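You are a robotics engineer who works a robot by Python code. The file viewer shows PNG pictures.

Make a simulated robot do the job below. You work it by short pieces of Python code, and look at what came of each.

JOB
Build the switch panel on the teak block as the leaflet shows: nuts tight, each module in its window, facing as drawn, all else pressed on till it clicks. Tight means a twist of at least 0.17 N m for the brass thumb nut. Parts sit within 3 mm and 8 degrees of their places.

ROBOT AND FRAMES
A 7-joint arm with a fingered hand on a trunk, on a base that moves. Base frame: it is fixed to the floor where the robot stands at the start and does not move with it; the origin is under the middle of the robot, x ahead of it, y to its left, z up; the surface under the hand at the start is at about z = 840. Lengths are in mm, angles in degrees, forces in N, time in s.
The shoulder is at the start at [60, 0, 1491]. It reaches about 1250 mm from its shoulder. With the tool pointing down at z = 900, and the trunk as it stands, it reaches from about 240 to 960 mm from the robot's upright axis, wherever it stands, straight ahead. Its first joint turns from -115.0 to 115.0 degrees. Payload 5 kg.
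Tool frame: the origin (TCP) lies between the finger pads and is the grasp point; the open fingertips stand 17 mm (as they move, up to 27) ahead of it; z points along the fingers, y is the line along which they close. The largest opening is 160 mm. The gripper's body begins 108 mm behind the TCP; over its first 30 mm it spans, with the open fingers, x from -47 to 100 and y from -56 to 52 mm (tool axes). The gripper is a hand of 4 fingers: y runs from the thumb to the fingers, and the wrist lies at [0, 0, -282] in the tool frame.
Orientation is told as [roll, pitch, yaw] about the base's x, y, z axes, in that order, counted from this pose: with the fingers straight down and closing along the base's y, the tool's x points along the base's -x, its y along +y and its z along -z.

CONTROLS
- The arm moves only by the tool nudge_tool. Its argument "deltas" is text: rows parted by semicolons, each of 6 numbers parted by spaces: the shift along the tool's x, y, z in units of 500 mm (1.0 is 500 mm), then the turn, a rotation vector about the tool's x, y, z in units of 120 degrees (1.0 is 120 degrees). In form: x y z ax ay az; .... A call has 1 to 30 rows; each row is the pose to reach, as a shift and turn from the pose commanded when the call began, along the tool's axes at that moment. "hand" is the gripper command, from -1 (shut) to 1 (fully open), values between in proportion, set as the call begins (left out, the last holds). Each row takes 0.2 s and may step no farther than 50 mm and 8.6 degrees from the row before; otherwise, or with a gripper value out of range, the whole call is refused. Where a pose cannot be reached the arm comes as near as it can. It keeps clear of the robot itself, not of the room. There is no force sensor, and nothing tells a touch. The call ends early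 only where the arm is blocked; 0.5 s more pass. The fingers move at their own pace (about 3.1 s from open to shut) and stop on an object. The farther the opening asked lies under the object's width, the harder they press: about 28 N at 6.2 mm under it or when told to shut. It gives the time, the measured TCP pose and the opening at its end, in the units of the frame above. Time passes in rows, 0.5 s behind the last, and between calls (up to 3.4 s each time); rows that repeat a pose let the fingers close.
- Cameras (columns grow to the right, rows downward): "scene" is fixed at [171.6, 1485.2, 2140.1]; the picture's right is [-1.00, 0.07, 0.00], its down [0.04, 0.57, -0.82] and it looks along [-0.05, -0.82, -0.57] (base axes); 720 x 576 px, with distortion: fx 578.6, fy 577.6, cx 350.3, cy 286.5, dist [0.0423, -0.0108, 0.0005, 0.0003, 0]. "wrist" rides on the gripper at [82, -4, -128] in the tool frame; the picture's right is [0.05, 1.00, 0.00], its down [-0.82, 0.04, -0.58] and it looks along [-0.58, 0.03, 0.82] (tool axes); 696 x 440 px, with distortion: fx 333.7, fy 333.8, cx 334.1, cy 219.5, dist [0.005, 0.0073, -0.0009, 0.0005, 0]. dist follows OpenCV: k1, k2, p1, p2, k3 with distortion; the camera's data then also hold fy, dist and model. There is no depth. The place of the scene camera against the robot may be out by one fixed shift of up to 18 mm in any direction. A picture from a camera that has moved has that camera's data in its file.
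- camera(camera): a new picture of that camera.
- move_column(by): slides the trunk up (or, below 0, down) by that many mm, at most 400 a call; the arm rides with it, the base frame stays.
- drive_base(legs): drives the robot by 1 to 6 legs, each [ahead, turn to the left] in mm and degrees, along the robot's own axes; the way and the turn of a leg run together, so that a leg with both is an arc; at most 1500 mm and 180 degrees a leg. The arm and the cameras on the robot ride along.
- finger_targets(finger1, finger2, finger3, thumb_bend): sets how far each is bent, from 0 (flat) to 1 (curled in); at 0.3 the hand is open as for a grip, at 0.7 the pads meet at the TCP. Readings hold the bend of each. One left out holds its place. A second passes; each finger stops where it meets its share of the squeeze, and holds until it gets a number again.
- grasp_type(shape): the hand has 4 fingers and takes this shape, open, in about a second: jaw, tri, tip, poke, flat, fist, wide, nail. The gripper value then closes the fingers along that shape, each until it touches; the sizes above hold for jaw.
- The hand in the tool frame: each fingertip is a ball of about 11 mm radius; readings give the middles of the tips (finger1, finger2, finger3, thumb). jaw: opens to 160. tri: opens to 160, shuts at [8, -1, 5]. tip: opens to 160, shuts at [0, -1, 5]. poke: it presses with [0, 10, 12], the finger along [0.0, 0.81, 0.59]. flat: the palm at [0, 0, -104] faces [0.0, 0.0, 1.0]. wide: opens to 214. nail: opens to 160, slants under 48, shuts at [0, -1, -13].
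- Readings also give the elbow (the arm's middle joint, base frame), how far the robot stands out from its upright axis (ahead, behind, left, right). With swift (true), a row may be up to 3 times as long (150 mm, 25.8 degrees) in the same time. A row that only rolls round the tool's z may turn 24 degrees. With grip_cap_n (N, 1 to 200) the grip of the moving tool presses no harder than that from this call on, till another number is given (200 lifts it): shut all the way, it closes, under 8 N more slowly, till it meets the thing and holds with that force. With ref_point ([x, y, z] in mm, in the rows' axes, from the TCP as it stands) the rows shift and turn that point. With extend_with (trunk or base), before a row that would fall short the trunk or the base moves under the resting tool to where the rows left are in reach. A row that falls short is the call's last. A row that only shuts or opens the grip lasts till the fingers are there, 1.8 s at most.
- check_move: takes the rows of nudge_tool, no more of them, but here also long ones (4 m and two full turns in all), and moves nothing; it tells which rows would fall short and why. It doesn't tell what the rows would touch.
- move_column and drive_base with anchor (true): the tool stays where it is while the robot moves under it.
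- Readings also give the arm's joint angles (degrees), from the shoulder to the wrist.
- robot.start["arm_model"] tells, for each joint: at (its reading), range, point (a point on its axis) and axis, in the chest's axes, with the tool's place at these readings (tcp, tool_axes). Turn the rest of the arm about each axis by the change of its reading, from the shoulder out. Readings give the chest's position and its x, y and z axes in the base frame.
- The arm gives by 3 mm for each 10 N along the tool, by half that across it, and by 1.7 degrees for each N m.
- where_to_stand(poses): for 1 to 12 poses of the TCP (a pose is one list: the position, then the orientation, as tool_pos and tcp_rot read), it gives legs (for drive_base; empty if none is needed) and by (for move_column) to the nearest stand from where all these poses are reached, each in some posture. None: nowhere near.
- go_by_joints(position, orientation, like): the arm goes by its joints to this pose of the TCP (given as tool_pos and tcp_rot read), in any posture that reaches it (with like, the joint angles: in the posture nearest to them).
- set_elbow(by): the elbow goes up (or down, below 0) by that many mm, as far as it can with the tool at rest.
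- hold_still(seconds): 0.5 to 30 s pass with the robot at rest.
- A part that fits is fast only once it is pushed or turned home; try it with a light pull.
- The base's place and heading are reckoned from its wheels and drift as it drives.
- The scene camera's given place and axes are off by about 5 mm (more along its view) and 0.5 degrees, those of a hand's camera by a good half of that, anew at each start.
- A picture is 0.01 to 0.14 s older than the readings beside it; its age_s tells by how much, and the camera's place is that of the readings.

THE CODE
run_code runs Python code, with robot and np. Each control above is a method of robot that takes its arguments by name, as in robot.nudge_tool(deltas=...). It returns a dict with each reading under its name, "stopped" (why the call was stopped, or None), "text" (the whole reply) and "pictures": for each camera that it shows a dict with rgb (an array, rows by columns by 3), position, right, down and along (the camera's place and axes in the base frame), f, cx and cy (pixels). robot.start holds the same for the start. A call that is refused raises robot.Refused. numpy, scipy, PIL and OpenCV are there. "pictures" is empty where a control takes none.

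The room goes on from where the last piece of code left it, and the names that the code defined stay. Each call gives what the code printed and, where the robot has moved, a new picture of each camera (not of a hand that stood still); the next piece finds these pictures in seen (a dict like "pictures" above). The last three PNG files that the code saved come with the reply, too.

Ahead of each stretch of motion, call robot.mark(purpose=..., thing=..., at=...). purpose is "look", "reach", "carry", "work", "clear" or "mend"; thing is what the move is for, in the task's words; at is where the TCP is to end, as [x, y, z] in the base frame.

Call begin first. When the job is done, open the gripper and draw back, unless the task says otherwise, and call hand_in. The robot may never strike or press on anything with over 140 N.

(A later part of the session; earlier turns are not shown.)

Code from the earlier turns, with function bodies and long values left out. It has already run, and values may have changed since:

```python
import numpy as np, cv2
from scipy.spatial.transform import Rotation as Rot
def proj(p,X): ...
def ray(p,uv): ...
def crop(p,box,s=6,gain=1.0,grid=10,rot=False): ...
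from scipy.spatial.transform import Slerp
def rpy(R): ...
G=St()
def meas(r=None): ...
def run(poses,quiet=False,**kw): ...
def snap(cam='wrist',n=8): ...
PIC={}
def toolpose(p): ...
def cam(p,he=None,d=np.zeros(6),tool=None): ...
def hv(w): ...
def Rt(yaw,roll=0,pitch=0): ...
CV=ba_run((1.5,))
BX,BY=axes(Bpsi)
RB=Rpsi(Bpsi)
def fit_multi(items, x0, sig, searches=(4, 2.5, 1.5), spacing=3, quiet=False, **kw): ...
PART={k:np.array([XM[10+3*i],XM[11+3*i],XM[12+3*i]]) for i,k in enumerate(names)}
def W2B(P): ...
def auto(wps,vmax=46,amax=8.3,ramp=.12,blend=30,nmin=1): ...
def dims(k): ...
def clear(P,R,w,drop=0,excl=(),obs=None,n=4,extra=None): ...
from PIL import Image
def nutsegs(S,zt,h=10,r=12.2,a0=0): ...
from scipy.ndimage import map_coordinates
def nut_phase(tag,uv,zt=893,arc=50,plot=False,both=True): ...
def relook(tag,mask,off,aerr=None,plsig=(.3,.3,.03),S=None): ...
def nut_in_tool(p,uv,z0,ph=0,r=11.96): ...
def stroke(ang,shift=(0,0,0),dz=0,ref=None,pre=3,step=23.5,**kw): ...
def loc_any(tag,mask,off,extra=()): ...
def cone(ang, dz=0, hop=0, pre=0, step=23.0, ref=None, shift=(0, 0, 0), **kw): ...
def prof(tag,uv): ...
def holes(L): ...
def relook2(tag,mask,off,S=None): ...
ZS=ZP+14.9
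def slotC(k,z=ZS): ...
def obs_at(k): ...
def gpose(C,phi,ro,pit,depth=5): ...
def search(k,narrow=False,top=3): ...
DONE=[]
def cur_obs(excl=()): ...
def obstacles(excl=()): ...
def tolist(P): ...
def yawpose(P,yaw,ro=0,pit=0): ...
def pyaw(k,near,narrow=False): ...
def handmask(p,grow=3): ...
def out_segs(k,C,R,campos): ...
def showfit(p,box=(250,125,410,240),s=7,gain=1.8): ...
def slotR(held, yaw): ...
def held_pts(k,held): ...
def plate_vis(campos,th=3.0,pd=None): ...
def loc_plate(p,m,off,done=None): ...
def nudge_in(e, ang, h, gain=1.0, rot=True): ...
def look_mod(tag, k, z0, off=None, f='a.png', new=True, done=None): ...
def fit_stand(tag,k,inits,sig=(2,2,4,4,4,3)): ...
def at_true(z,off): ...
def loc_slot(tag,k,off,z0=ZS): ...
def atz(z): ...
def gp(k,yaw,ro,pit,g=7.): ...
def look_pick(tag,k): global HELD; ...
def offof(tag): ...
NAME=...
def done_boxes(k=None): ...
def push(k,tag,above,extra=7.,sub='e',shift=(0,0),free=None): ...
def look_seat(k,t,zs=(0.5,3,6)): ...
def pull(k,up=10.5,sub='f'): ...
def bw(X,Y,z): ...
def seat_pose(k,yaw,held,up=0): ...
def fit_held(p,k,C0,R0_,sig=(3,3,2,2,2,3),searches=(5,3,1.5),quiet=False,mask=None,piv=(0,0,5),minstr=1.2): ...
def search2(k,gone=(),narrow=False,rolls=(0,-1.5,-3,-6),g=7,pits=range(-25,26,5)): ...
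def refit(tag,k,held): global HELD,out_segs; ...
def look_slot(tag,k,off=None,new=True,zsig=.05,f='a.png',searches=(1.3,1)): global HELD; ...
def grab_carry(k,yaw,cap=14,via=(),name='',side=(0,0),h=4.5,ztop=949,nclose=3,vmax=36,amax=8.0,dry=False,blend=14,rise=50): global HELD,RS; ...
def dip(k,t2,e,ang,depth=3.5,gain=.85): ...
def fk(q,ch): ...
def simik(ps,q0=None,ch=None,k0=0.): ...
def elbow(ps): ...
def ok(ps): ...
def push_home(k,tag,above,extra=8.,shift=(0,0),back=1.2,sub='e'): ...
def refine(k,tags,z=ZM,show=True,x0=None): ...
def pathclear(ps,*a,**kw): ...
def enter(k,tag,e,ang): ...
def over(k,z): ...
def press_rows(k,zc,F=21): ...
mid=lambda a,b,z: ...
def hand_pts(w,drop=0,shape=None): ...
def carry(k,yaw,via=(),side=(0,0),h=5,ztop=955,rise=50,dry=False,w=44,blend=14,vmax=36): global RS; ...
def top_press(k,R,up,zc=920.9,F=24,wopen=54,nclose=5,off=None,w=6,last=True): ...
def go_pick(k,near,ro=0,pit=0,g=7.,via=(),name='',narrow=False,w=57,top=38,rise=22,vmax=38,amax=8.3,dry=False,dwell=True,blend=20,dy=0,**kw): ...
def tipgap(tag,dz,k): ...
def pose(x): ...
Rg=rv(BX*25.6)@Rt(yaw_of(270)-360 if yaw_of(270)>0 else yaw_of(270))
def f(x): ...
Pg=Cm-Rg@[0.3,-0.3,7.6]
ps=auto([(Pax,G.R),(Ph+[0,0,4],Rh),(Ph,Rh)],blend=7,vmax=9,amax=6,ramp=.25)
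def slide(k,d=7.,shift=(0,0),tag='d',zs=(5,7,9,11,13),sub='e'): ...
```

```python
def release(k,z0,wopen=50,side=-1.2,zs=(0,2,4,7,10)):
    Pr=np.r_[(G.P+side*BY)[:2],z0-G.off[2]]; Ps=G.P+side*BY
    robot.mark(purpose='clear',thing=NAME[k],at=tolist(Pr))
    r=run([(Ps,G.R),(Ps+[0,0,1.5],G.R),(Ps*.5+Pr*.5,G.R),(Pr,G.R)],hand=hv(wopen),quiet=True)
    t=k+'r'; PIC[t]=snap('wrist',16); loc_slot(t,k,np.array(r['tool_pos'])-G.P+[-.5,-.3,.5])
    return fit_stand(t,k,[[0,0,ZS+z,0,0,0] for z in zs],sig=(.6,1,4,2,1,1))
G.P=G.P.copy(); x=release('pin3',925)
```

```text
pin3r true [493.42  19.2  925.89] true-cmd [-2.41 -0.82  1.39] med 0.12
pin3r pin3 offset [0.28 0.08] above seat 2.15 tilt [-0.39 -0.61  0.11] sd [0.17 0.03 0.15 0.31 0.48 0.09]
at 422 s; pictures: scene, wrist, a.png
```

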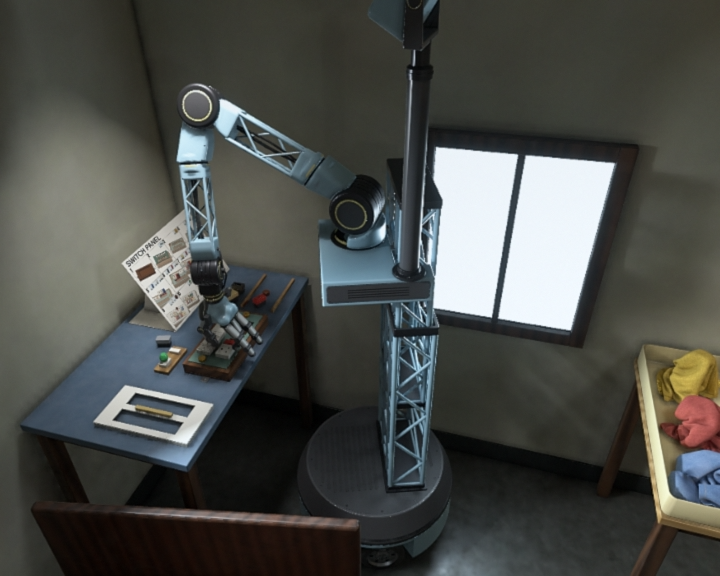

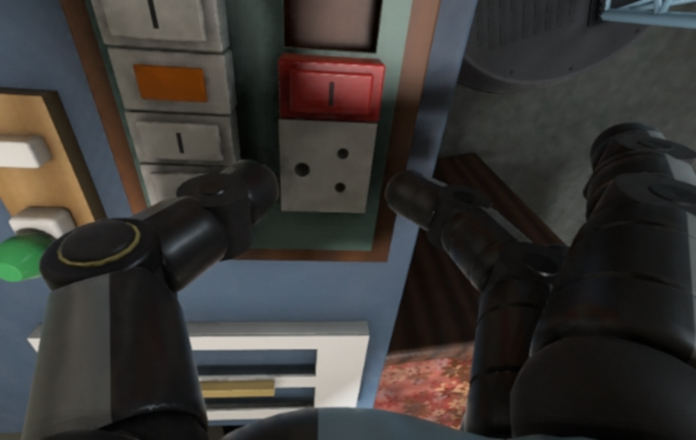

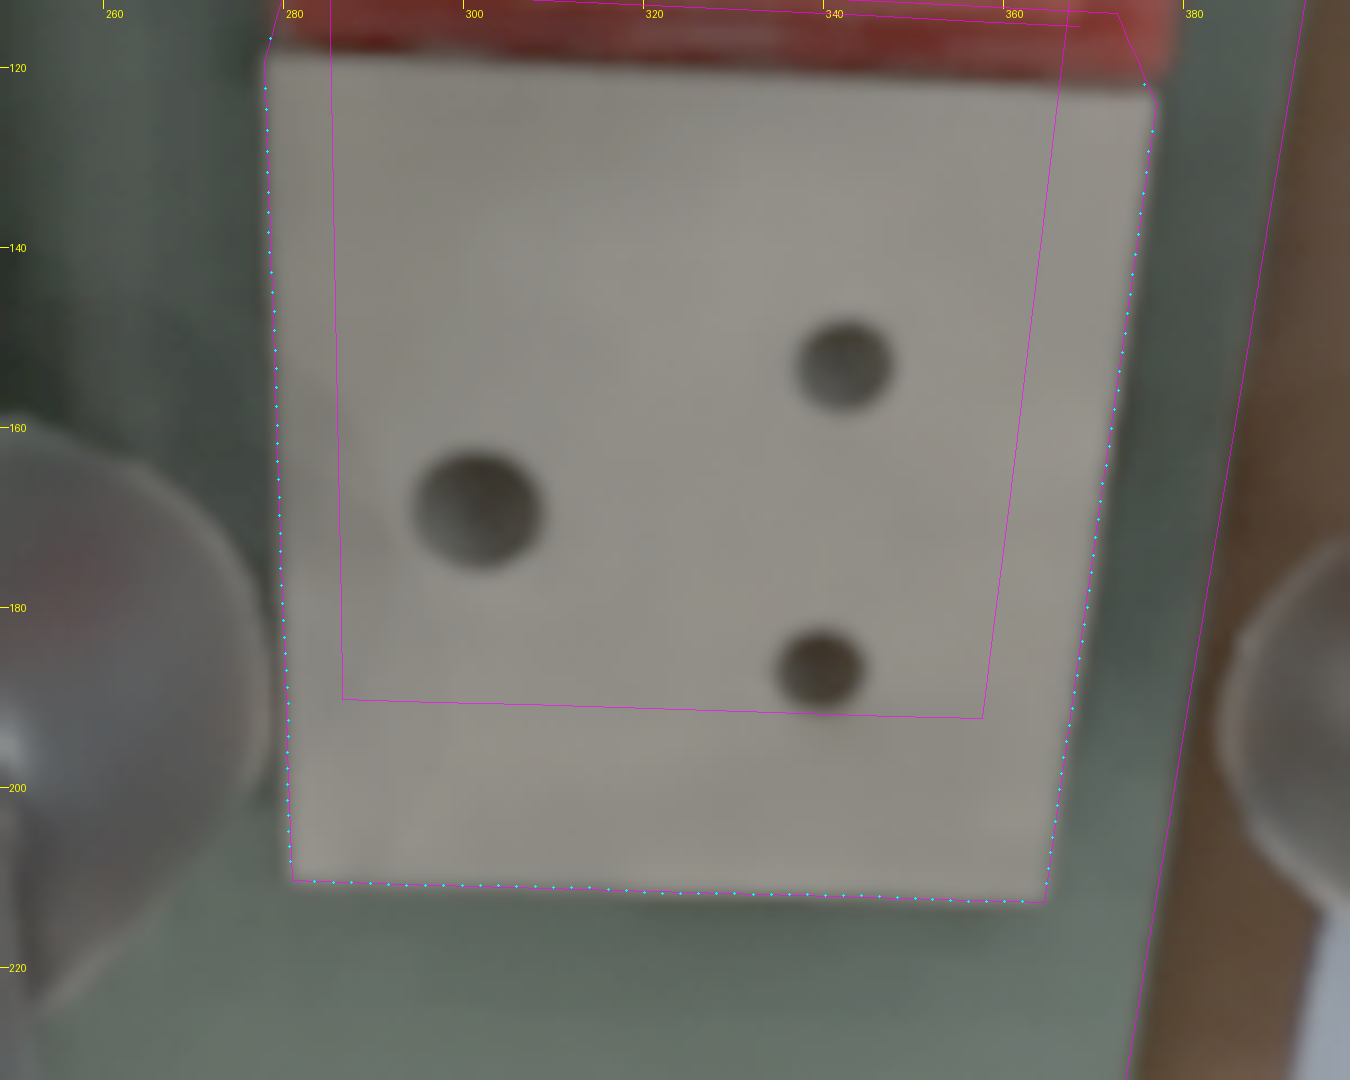

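```python
def tpress(k,R,zc,F=26,nclose=5,w=6,zs=(0,2,4)):
    off=offof(k+'r'); at=lambda z:slotC(k,z)-off+R@[0,-.5,0]*[1,1,0]; Pr=G.P.copy(); z0=Pr[2]+off[2]
    Sl=Slerp([0,1],Rot.from_matrix([G.R,R])); ps=[(Pr+(at(z0)-Pr)*f,Sl(f).as_matrix()) for f in np.minimum(np.arange(1,nclose+1)/(nclose-1),1)]
    z1=zc-F*.33; n=int(np.ceil((z0-z1)/6)); ps+=[(at(z),R) for z in np.linspace(z0,z1,n+1)[1:]]+[(at(z1-.3),R)]
    robot.mark(purpose='work',thing=NAME[k],at=tolist(at(zc)))
    r=run(ps,hand=hv(w)); print(r['fingertips']); G.free=off[2]
    t=k+'t'; PIC[t]=snap('wrist',16); loc_slot(t,k,np.array(r['tool_pos'])-G.P+[-.5,-.3,.4]); print('force about %.0f N'%((offof(t)[2]-G.free)/.3))
    return fit_stand(t,k,[[0,0,ZS+z,0,0,0] for z in zs],sig=(.6,1,4,2,1,1))
tpress('pin3',Rt(-291),917.5,F=28)
```

```text
t=424.7 pos [498.2, 18.0, 918.2] rot [-0.7, -0.3, 69.2] w 8.6 err [ 0.7 -0.8 11.6] aerr [ 0.  -0.8  0.2] stopped None
[[29.6, 124.0, -13.5], [-0.1, 10.7, 5.4], [-30.5, 123.6, -13.8], [0.1, -13.1, 1.5]]
pin3t true [496.46  17.25 917.27] true-cmd [-1.03 -1.54 10.71] med 0.10
force about 31 N
pin3t pin3 offset [ 0.1  -0.09] above seat 1.83 tilt [-0.79 -0.83  0.41] sd [0.25 0.06 0.19 0.62 0.55 0.24]
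at 425 s; pictures: scene, wrist, a.png
```

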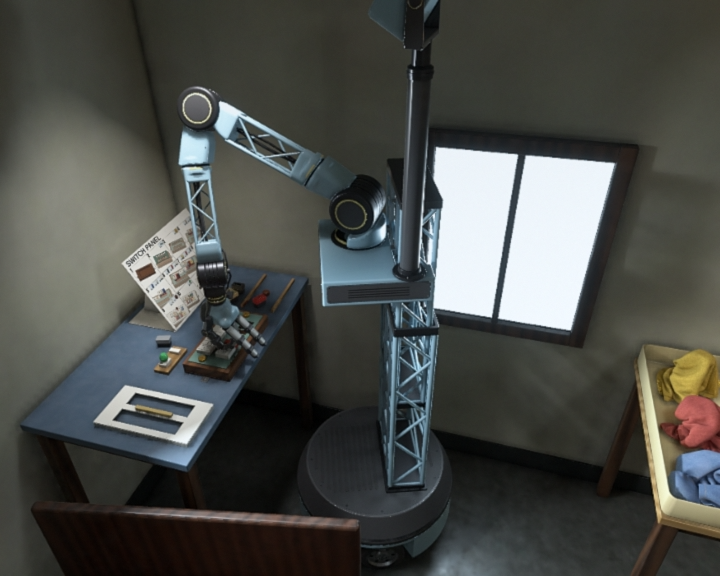

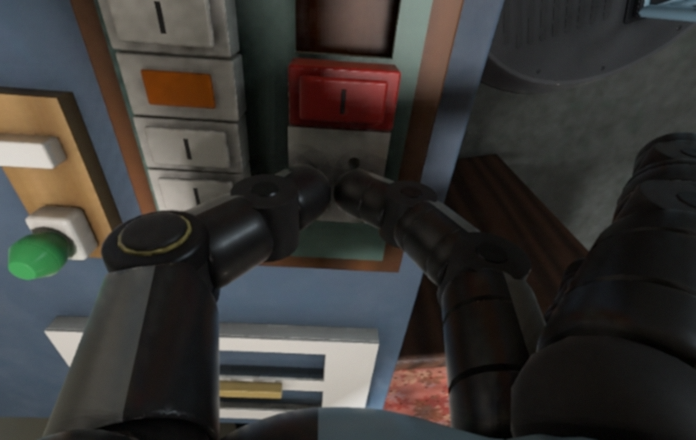

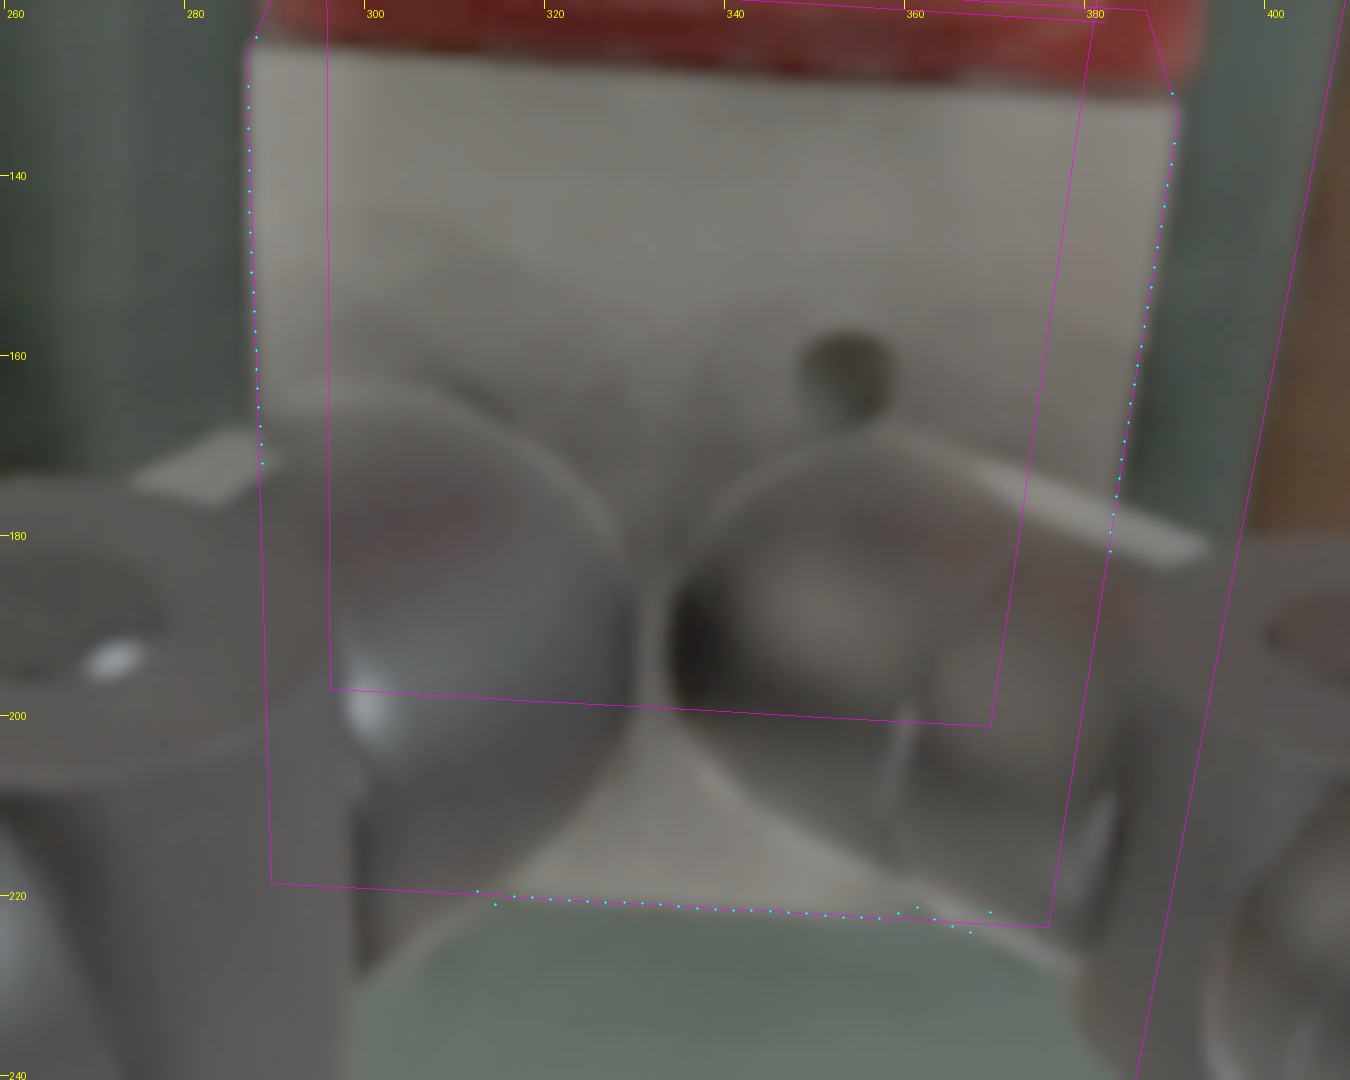

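```python
def blob(p,u,rx=4,ry=12,it=4):
    g=p['rgbf'].mean(2); u=np.array(u,float)
    for _ in range(it):
        x0,y0=int(round(u[0])),int(round(u[1])); ys,xs=np.mgrid[y0-ry:y0+ry+1,x0-rx:x0+rx+1]; pa=g[ys,xs]
        bg=np.percentile(pa,70); w=np.clip(bg-pa-.3*(bg-pa.min()),0,None); u=np.array([(w*xs).sum(),(w*ys).sum()])/w.sum()
    return u
def tri(obs):
    A=np.zeros((3,3)); b=np.zeros(3)
    for c,u in obs:
        d=ray(c,u)[0]; d=d/np.linalg.norm(d); M=np.eye(3)-np.outer(d,d); A+=M; b+=M@np.array(c['position'])
    X=np.linalg.solve(A,b); return X,[np.round(proj(c,X)-u,1) for c,u in obs]
for k,tags in dict(w2=['pin3u','red1t','red1e','pin3v','pin3r','pin3h','pin3w'],w1=['pin3u','red1t','red1e','pin3v','fr'],w3=['pin3u','rege','regb','pin3r','pin3h','w4e'],red1=['pin3u','pin3v','pin3r','pin3h','pin3w']).items():
    obs=[]
    for t in tags:
        c=CV[t]; u=proj(c,slotC(k,ZS+3.4))
        if handmask(PIC[t],8)[int(u[1]),int(u[0])] or u[1]<14: continue
        obs.append((c,blob(PIC[t],u,5,12)))
    X,res=tri(obs); print(k,len(obs),RB.T@(X-slotC(k,ZS+3.4)),res)
crop(PIC['pin3w'],(260,40,420,150),7,1.8).save('a.png')
```

```text
w2 6 [-0.95  1.42 -1.11] [array([ 0.5, -1. ]), array([-1.8,  1.9]), array([-1.1,  0.3]), array([-0.1,  0.7]), array([-0. ,  0.6]), array([ 0.7, -0.6])]
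w1 5 [ 1.04 -0.03  2.39] [array([-0.2,  2.2]), array([ 0.7, -1.9]), array([ 2.1, -6. ]), array([ 0.3, -1.4]), array([-0.9,  3. ])]
w3 5 [-0.63 -0.31  2.06] [array([0.1, 4.3]), array([ 0. , -2.9]), array([ 0.1, -3.8]), array([1. , 1.5]), array([-0.3, -2.6])]
red1 5 [-4.45 -0.73  4.43] [array([-1. , -0.9]), array([-0.2, -6.8]), array([ 1.7, -8.8]), array([1.7, 2. ]), array([-4.2, 14.1])]
at 425 s; pictures: a.png
```

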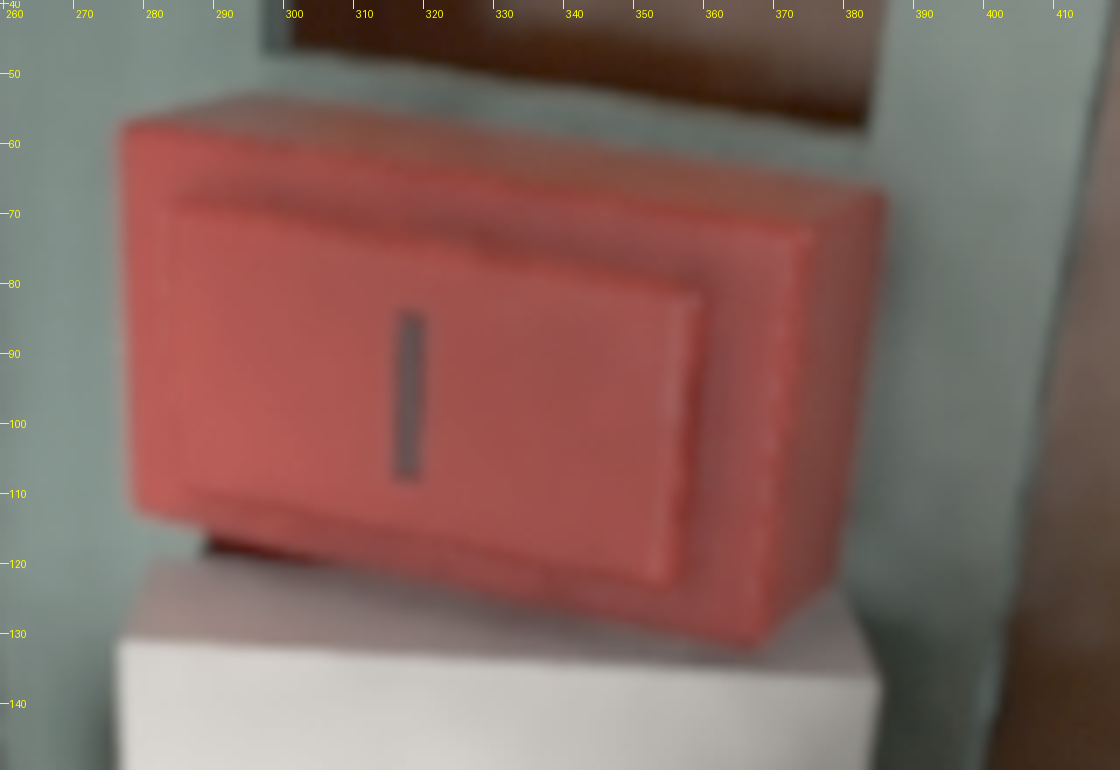

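```python
for t in('pin3e','pin3f','pin3g','pin3h','pin3r'):
    c=CV[t]; k='red1'
    xs=np.arange(-16,-7,.5); pr=[]
    for x_ in xs:
        pts=np.array([slotC(k,ZS)+x_*BX+y_*BY for y_ in np.linspace(-15,15,31)]); u=proj(c,pts)
        pr.append([map_coordinates(c['rgbf'][...,ch],[u[:,1],u[:,0]],order=1).mean() for ch in(0,1)])
    print(t,np.array(pr)[:,0].round().astype(int),np.array(pr)[:,1].round().astype(int))
def fit_top(tags,k,infl=False):
    W_,L_=dims(k)[:2]
    def segs(x):
        C=slotC(k,ZS+x[2])+x[0]*BX+x[1]*BY; a=W_/2; b=L_/2+x[3]
        return [(C-a*BX+s*b*BY,C+a*BX+s*b*BY) for s in(-1,1)]
    items=[(CV[t],handmask(PIC[t],3),lambda x:(segs(x),[])) for t in tags]
    x=fit_multi(items,[0,0,1,0],(.01,1,3,1 if infl else .001),searches=(2,1.5,1.2),spacing=2,quiet=True,minstr=1.0); print(k,tags,x[1:],G.sd[1:],[len(E) for E in G.E],G.med)
for t in('pin3h','pin3r','pin3t'):
    for k in('pin3','red1','orange','w3'): fit_top([t],k)
fit_top(['rege'],'reg'); fit_top(['rege'],'w3'); fit_top(['rege'],'orange')
```

```text
pin3e [59 46 39 34 30 27 25 23 18 14 15 18 26 39 50 56 59 60] [56 43 35 30 25 21 18 14  8  3  2  2  5  9 12 13 13 13]
pin3f [75 72 57 35 24 23 23 24 26 28 30 31 36 45 54 59 60 61] [72 69 53 30 18 16 14 11  9  7  7  6  7 11 14 16 15 14]
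pin3g [67 66 64 63 61 50 33 27 32 36 38 39 42 48 54 57 59 59] [65 63 61 60 57 45 25 14 12 10 10  9 10 12 13 13 13 12]
pin3h [67 65 65 64 62 51 32 27 33 39 42 42 43 47 52 57 58 59] [64 63 62 61 59 46 24 12 11 11 11 10 10 11 13 15 14 13]
pin3r [66 65 65 65 63 52 34 26 30 34 36 36 39 46 54 59 61 62] [63 62 62 62 59 47 25 11  9 10 10  9  9 12 15 17 17 16]
pin3 ['pin3h'] [0.11 2.28 0.  ] [0.03 0.16 0.  ] [49] [0.09]
red1 ['pin3h'] [-0.21  1.39  0.  ] [0.02 0.13 0.  ] [59] [0.09]
orange ['pin3h'] [-0.33  0.75  0.  ] [0.06 0.13 0.  ] [65] [0.1]
w3 ['pin3h'] [ 0.32  0.73 -0.  ] [0.05 0.12 0.  ] [57] [0.09]
pin3 ['pin3r'] [0.06 2.25 0.  ] [0.02 0.15 0.  ] [87] [0.08]
red1 ['pin3r'] [-0.22  1.4   0.  ] [0.03 0.17 0.  ] [54] [0.1]
orange ['pin3r'] [-0.36  0.78  0.  ] [0.07 0.16 0.  ] [59] [0.08]
w3 ['pin3r'] [ 0.28  0.84 -0.  ] [0.07 0.17 0.  ] [45] [0.1]
pin3 ['pin3t'] [-0.01  2.17  0.  ] [0.03 0.2  0.  ] [36] [0.07]
red1 ['pin3t'] [-0.44  1.11 -0.  ] [0.03 0.16 0.  ] [56] [0.16]
orange ['pin3t'] [-0.5   0.78  0.  ] [0.07 0.15 0.  ] [60] [0.12]
w3 ['pin3t'] [-0.14  1.3   0.  ] [0.07 0.15 0.  ] [51] [0.09]
reg ['rege'] [ 0.12  0.93 -0.  ] [0.03 0.16 0.  ] [51] [0.09]
w3 ['rege'] [-0.07  1.48  0.  ] [0.02 0.13 0.  ] [60] [0.11]
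orange ['rege'] [ 0.16  0.55 -0.  ] [0.02 0.11 0.  ] [66] [0.13]
at 425 s; pictures: none, as the robot has not moved
```

```python
DONE.append('pin3')
for t in('right2','right3'):
    p=PIC[t]; CV[t]=loc_plate(p,handmask(p),toolpose(p)[0]-p['cmd'][0]+[-.5,-.3,.3],done=['w1','w2','orange','w3','blue']); print(t,CV[t]['T'][0]-toolpose(p)[0],CV[t]['med'],len(CV[t]['E']))
for k in('black','yellow','red2'):
    x=refine(k,['right2','right3']); G.__dict__['x_'+k]=x
```

```text
right2 [-0.5  -0.38 -1.2 ] 0.11130327149728005 76
right3 [-0.15  0.62  0.13] 0.06551970452868144 49
fit [ 490.86 -394.79  -21.99  875.24] n [80, 69] med [0.31, 0.36] sd [0.05 0.05 0.16 0.18]
black was [ 491.55 -393.98  -21.48] block [311.21 111.37] -0.9598799161400002
fit [ 520.92 -340.25  -42.98  874.82] n [84, 108] med [0.19, 0.14] sd [0.04 0.06 0.1  0.15]
yellow was [ 521.88 -338.95  -43.24] block [249.52 119.85] -21.94814663222039
fit [ 405.26 -299.71 -136.2   874.68] n [73, 57] med [0.27, 0.3] sd [0.08 0.13 0.19 0.23]
red2 was [ 403.65 -296.99 -136.11] block [253.19  -2.65] -115.17034916026867
at 425 s; pictures: black.png, yellow.png, red2.png
```

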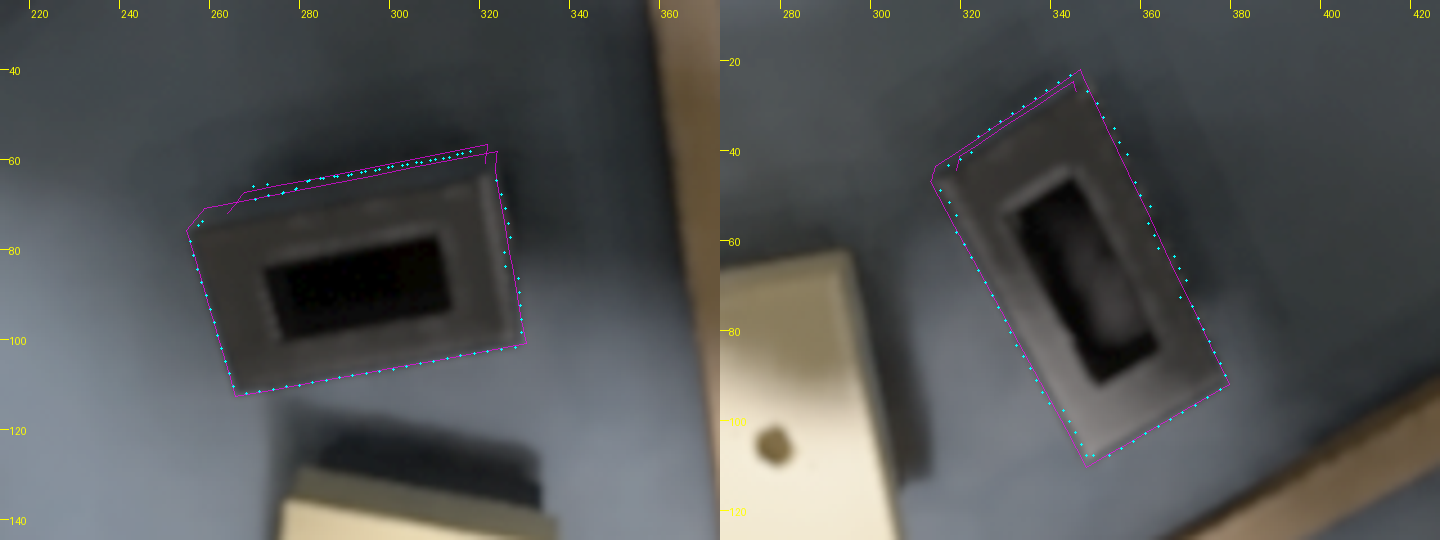

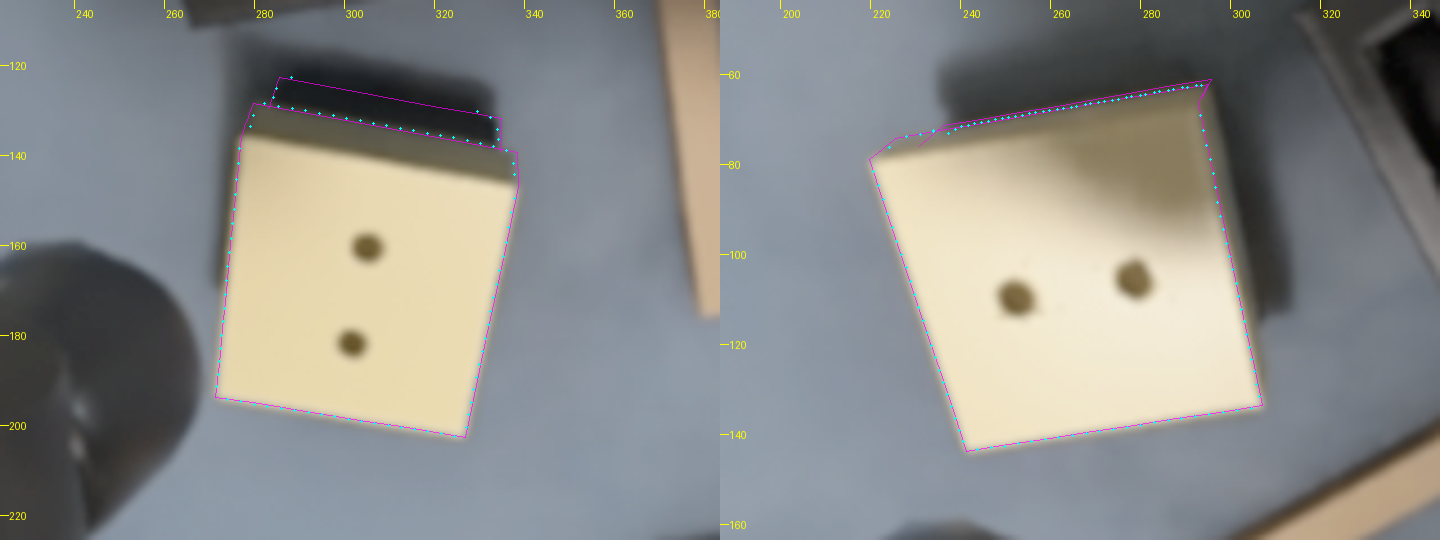

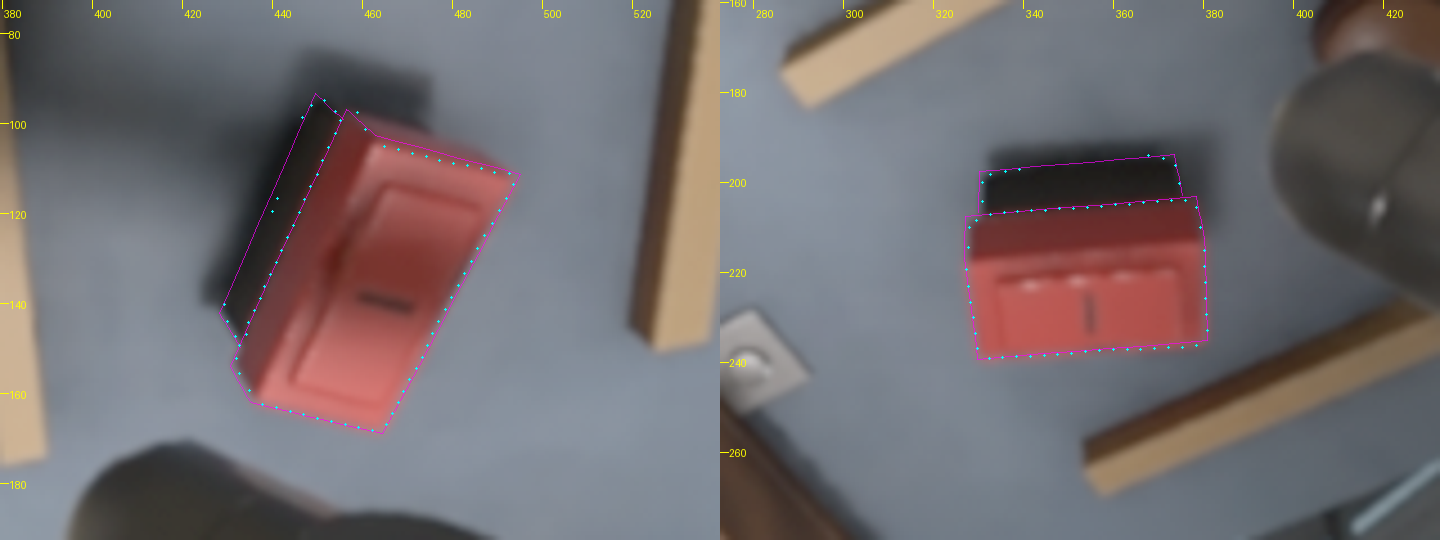

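```python
for k in('black','yellow','red2'): PART[k]=G.__dict__['x_'+k][:3].copy()
G.off=np.array([-1.8,-1.1,.7])
via=[(bw(-60,-30,945),Rt(-291)),(bw(290,103,935),Rt(-292,0,-8))]
go_pick('black',-291,0,-9,via=via,w=57,rise=22,top=32,dry=True,dwell=False)
Pg,Rg=gp('black',pyaw('black',-291),0,-9); print(clear(Pg+G.off,Rg,44,7,excl=('black',)))
ps=auto([(G.P+[0,0,22],G.R)]+via+[(Pg+[0,0,32],Rg),(Pg,Rg)],blend=20,vmax=38,ramp=.2)
for q,e_ in simik(ps): print(q.round(),W2B(e_).round())
```

```text
('elbow X 83..468, end', array([ 468., -130., 1537.]), 'j7 22')
Traceback (most recent call last):
  File "code257", line 4, in <module>
    go_pick('black',-291,0,-9,via=via,w=57,rise=22,top=32,dry=True,dwell=False)
    ~~~~~~~^^^^^^^^^^^^^^^^^^^^^^^^^^^^^^^^^^^^^^^^^^^^^^^^^^^^^^^^^^^^^^^^^^^^
  File "code228", line 6, in go_pick
    print('yaw',yw,len(ps),pathclear(ps,w,n=5,skip=2 if rise else 0),ok(ps))
                                                                     ~~^^^^
  File "code203", line 3, in ok
    el=elbow(ps); print(el); assert float(el[0].split('..')[1].split(',')[0])<335,'elbow near wall'
                                    ^^^^^^^^^^^^^^^^^^^^^^^^^^^^^^^^^^^^^^^^^^^^^
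AssertionError: elbow near wall
at 425 s; pictures: none, as the robot has not moved
```

```python
Pg,Rg=gp('black',pyaw('black',-291),0,-9); Ph=Pg+[0,0,45]
r0=[r_ for P_,R_,r_ in G.log if abs(r_['clock']-344.4)<.06][0]; Pa,Ra=meas(r0)
seq=[(Pa+(Ph-Pa)*f,Slerp([0,1],Rot.from_matrix([Ra,Rg]))(f).as_matrix()) for f in np.linspace(0,1,10)]
qT=simik(seq,r0['joint angles'],r0['chest position'])[-1][0]; print(qT.round(1))
rise=[(G.P+[0,0,z],G.R) for z in(12,40,62)]; q1=simik(rise)[-1][0]; print(q1.round(1))
ch=np.array(G.last['chest position'])
for f in np.linspace(0,1,11):
    P_,R_,pts,_=fk(q1+(qT-q1)*f,ch); print(W2B(P_).round(),np.round(rpy(R_)),'elbow',W2B(pts[3]).round(),clear(P_,R_,57,0,n=2))
```

```text
[ 22.7  44.5 -29.6 112.7  46.7  41.  116.9]
[ 21.7  49.9  26.  133.   90.2 -19.6 106.6]
[-77. -31. 969.] [ 0.  0. 69.] elbow [  83.  -28. 1684.] [(50.5, 'w1', 'th'), (50.7, 'w2', 'th')]
[-55.   6. 962.] [-2. -2. 68.] elbow [  88.  -30. 1687.] [(43.7, 'red1', 'f2'), (45.6, 'w2', 'th')]
[-27.  40. 960.] [-3. -4. 67.] elbow [  93.  -32. 1690.] [(42.6, 'red1', 'f2'), (42.6, 'w3', 'f2')]
[  6.  69. 962.] [-5. -6. 67.] elbow [  98.  -34. 1693.] [(41.0, 'w3', 'f2'), (44.1, 'reg', 'f2')]
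[ 42.  94. 968.] [-6. -8. 67.] elbow [ 102.  -37. 1696.] [(48.0, 'w4', 'f2'), (49.0, 'reg', 'f2')]
[ 82. 113. 977.] [-6. -9. 68.] elbow [ 107.  -40. 1700.] [(58.4, 'blue', 'f2'), (58.6, 'w4', 'f2')]
[124. 125. 989.] [-6. -9. 68.] elbow [ 112.  -43. 1704.] [(78.0, 'blue', 'f2'), (81.2, 'nuts', 'idle')]
[ 169.  132. 1006.] [ -5. -10.  69.] elbow [ 117.  -47. 1708.] [(103.4, 'leaflet', 'th'), (106.8, 'block', 'f2')]
[ 216.  132. 1026.] [ -4. -10.  69.] elbow [ 121.  -50. 1713.] [(112.8, 'leaflet', 'th'), (130.3, 'wallR', 'cam')]
[ 263.  125. 1049.] [-2. -9. 69.] elbow [ 126.  -55. 1718.] [(83.6, 'wallR', 'cam'), (124.0, 'leaflet', 'th')]
[ 310.  112. 1077.] [-0. -9. 68.] elbow [ 130.  -59. 1722.] [(37.4, 'wallR', 'cam'), (145.2, 'leaflet', 'th')]
at 425 s; pictures: none, as the robot has not moved
```

```python
import inspect
k='black'; NAME[k]=NAME.get(k,'black fuse holder module')
Pg,Rg=gp(k,pyaw(k,-291),0,-9); print(Pg,rpy(Rg),W2B(Pg),pyaw(k,-291))
robot.mark(purpose='reach',thing=NAME[k],at=tolist(Pg))
r=run([(G.P+[0,0,z],G.R) for z in(12,40,62)],hand=hv(57))
qT=[22.7,44.5,-29.6,112.7,46.7,41,116.9]
r=robot.go_by_joints(position=tolist(Pg+[0,0,195]),orientation=[float(a) for a in rpy(Rg)],like=qT); G.last=r; print(r['text'])
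```

```text
[ 492.2  -394.03  880.49] [ 0.   -9.   68.01] [310.02 112.35 880.49] -291.99243621293
t=425.8 pos [496.3, 18.2, 967.9] rot [0.0, -0.1, 69.2] w 55.8 err [-1.2 -0.6 -0.7] aerr [ 0.1 -0.   0.2] stopped None
clock: 429.0
tool_pos: [492.9, -394.4, 1076.1]
tcp_rot: [-0.1, -8.9, 68.2]
gripper_width: 56.6
shape: tip
bend: [0.02, 0.56, 0.03, 0.56]
fingertips: [[30.1, 124.1, -14.3], [-0.1, 39.2, 6.9], [-30.1, 122.5, -12.5], [0.0, -41.3, 4.2]]
joint angles: [23.2, 44.2, -28.9, 112.8, 46.1, 40.6, 117.0]
elbow: [393.5, -168.1, 1723.5]
trunk travel left (down, up): [-747.0, 243.0]
robot x, y, heading: [-0.6, -2.7, -0.3]
stands out: [581.0, 310.0, 350.0, 518.0]
chest position: [-0.9, 0.2, 1391.9]
chest axes: [[1.0, -0.003, -0.0002], [0.003, 1.0, 0.0], [0.0002, 0.0, 1.0]]
at 429 s; pictures: scene, wrist
```

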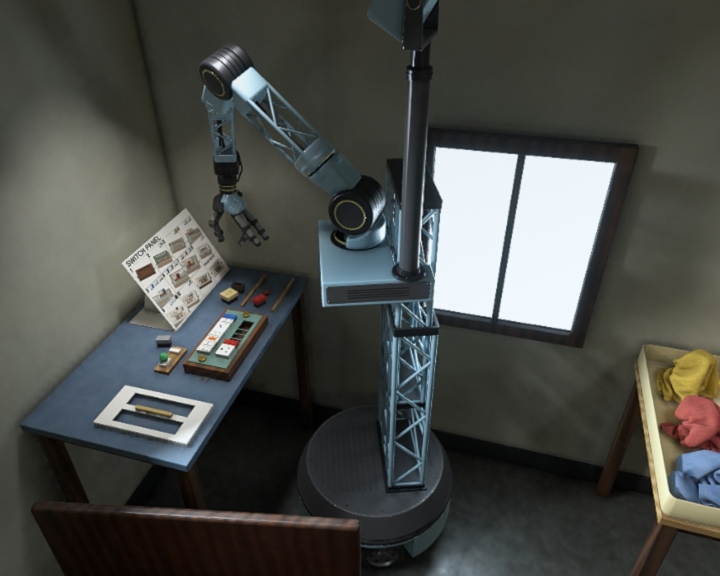

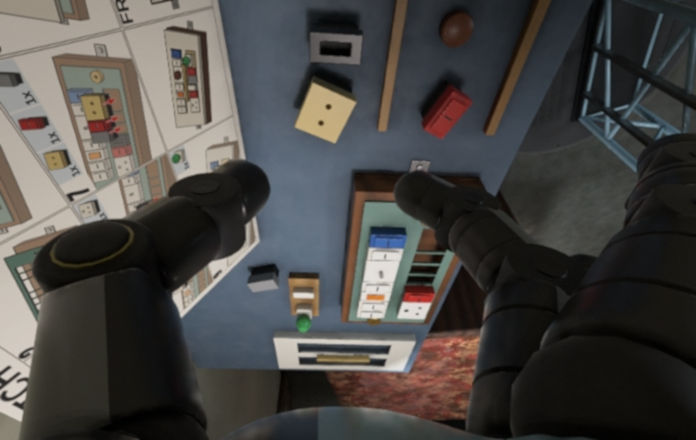

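```python
G.P,G.R=meas(r)
PIC['hi']=snap('wrist',16)
print(clear(G.P-[0,0,150],G.R,57,0,n=5))
Image.fromarray(PIC['hi']['rgb']).resize((1392,880),Image.LANCZOS).save('a.png')
```

```text
[(36.4, 'black', 'f2'), (37.2, 'wallR', 'cam'), (47.4, 'yellow', 'th'), (55.1, 'red2', 'idle'), (61.2, 'battens', 'f2')]
at 429 s; pictures: a.png
```

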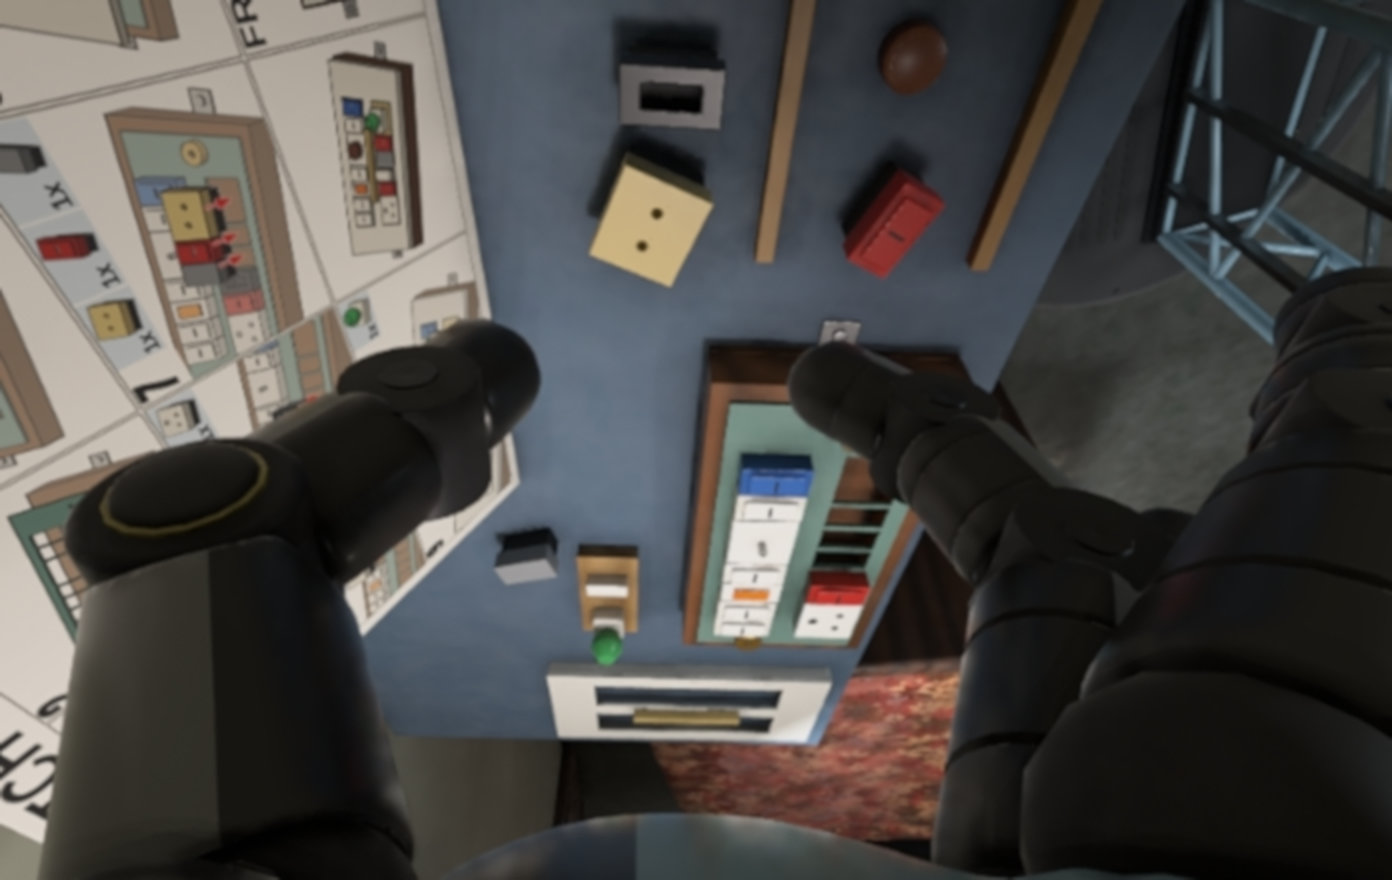

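```python
r=robot.move_column(by=-150); G.last=r; print(r['text']); G.P,G.R=meas(r)
PIC['blackh']=snap('wrist',16)
Image.fromarray(PIC['blackh']['rgb']).resize((1392,880),Image.LANCZOS).save('a.png')
```

```text
clock: 431.4
tool_pos: [492.5, -394.9, 923.7]
tcp_rot: [-0.1, -8.9, 68.2]
gripper_width: 56.6
shape: tip
bend: [0.02, 0.56, 0.03, 0.56]
fingertips: [[30.1, 124.1, -14.3], [-0.1, 39.2, 6.9], [-30.1, 122.5, -12.5], [0.0, -41.3, 4.2]]
joint angles: [22.6, 44.5, -29.6, 112.8, 46.8, 40.9, 116.5]
elbow: [399.2, -168.5, 1575.1]
trunk travel left (down, up): [-597.0, 393.0]
robot x, y, heading: [-0.7, -2.7, -0.3]
stands out: [581.0, 310.0, 350.0, 518.0]
chest position: [-0.9, -1.0, 1241.8]
chest axes: [[1.0, -0.003, -0.0002], [0.003, 1.0, 0.0002], [0.0002, -0.0002, 1.0]]
at 431 s; pictures: scene, wrist, a.png
```

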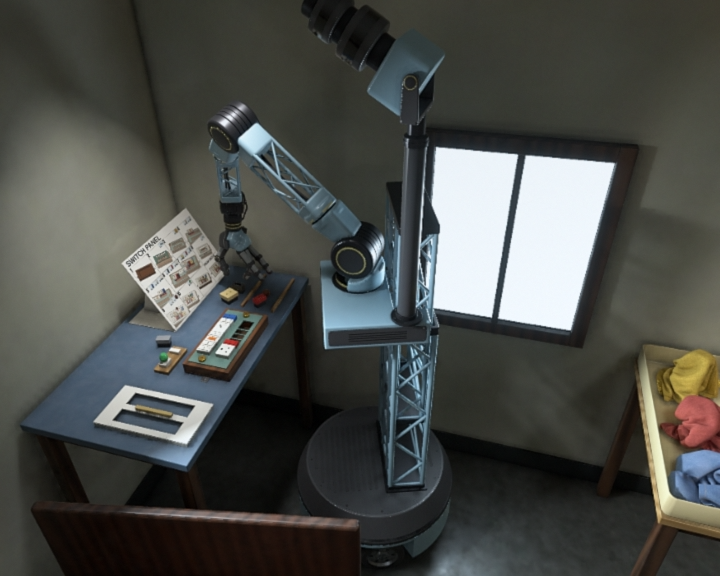

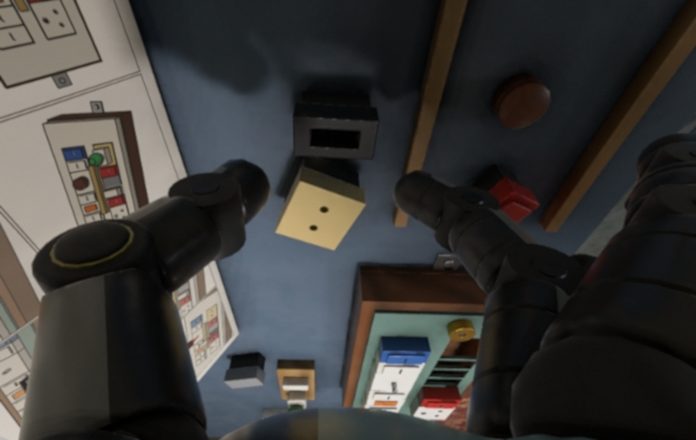

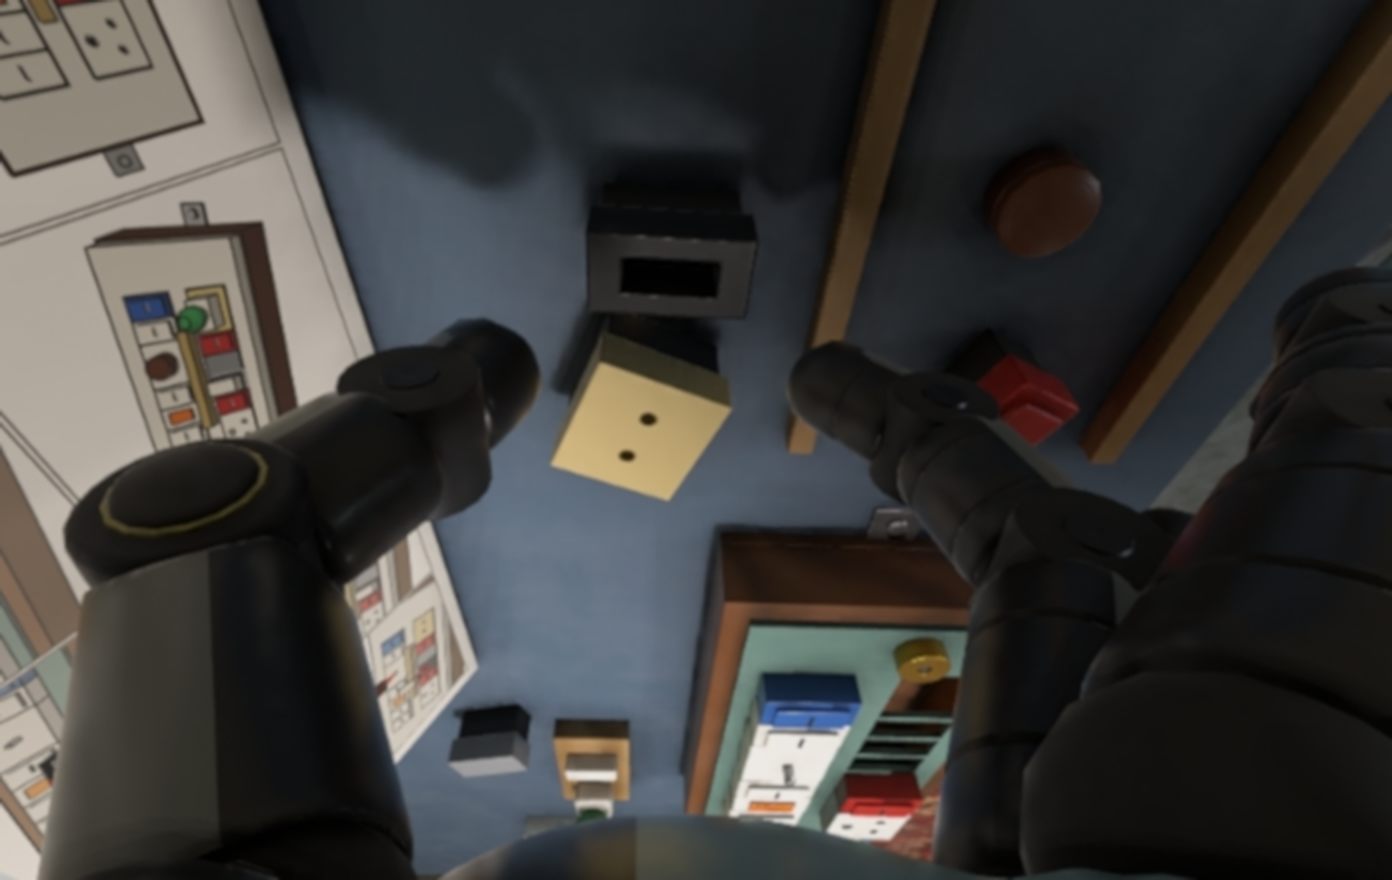

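```python
p=PIC['blackh']; print(toolpose(p)[0],G.P)
c=cam(p,None,np.r_[p['cmd'][0]-toolpose(p)[0]+G.off,0,0,0]); CV['blackh']=c
print(c['T'][0])
x=refine('black',['blackh']); print(x, PART['black'])
x=refine('yellow',['blackh']); print(x, PART['yellow'])
c2=loc_plate(p,handmask(p),G.off); print(c2['T'][0]-G.P,c2['d'],c2['med'])
go_pick('black',-291,0,-9,rise=0,top=20,dry=True)
```

```text
[ 492.28 -394.05  926.38] [ 492.5 -394.9  923.7]
[ 490.7 -396.   924.4]
fit [ 489.16 -395.83  -22.53  873.45] n [92] med [0.33] sd [0.06 0.12 0.17 0.23]
black was [ 490.86 -394.79  -21.99] block [312.79 110.15] -1.4958517532211388
[ 489.16 -395.83  -22.53  873.45] [ 490.86 -394.79  -21.99]
fit [ 518.43 -342.52  -42.98  874.75] n [99] med [0.37] sd [0.1  0.2  0.15 0.24]
yellow was [ 520.92 -340.25  -42.98] block [252.53 118.34] -21.949150515142467
[ 518.43 -342.52  -42.98  874.75] [ 520.92 -340.25  -42.98]
[-1.71 -8.9   1.89] [-1.49 -9.75 -0.79  0.34  0.01 -0.13] 0.10380556892293755
('elbow X 138..145, end', array([ 145.,  -36., 1544.]), 'j7 114')
yaw -291.99243621293 2 [(4.8, 'black', 'f2', 1), (13.1, 'red2', 'idle', 1), (18.3, 'battens', 'f2', 1), (24.3, 'table', 'th', 1), (31.7, 'yellow', 'th', 0)] True
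at 431 s; pictures: scene, wrist, black.png, yellow.png
```

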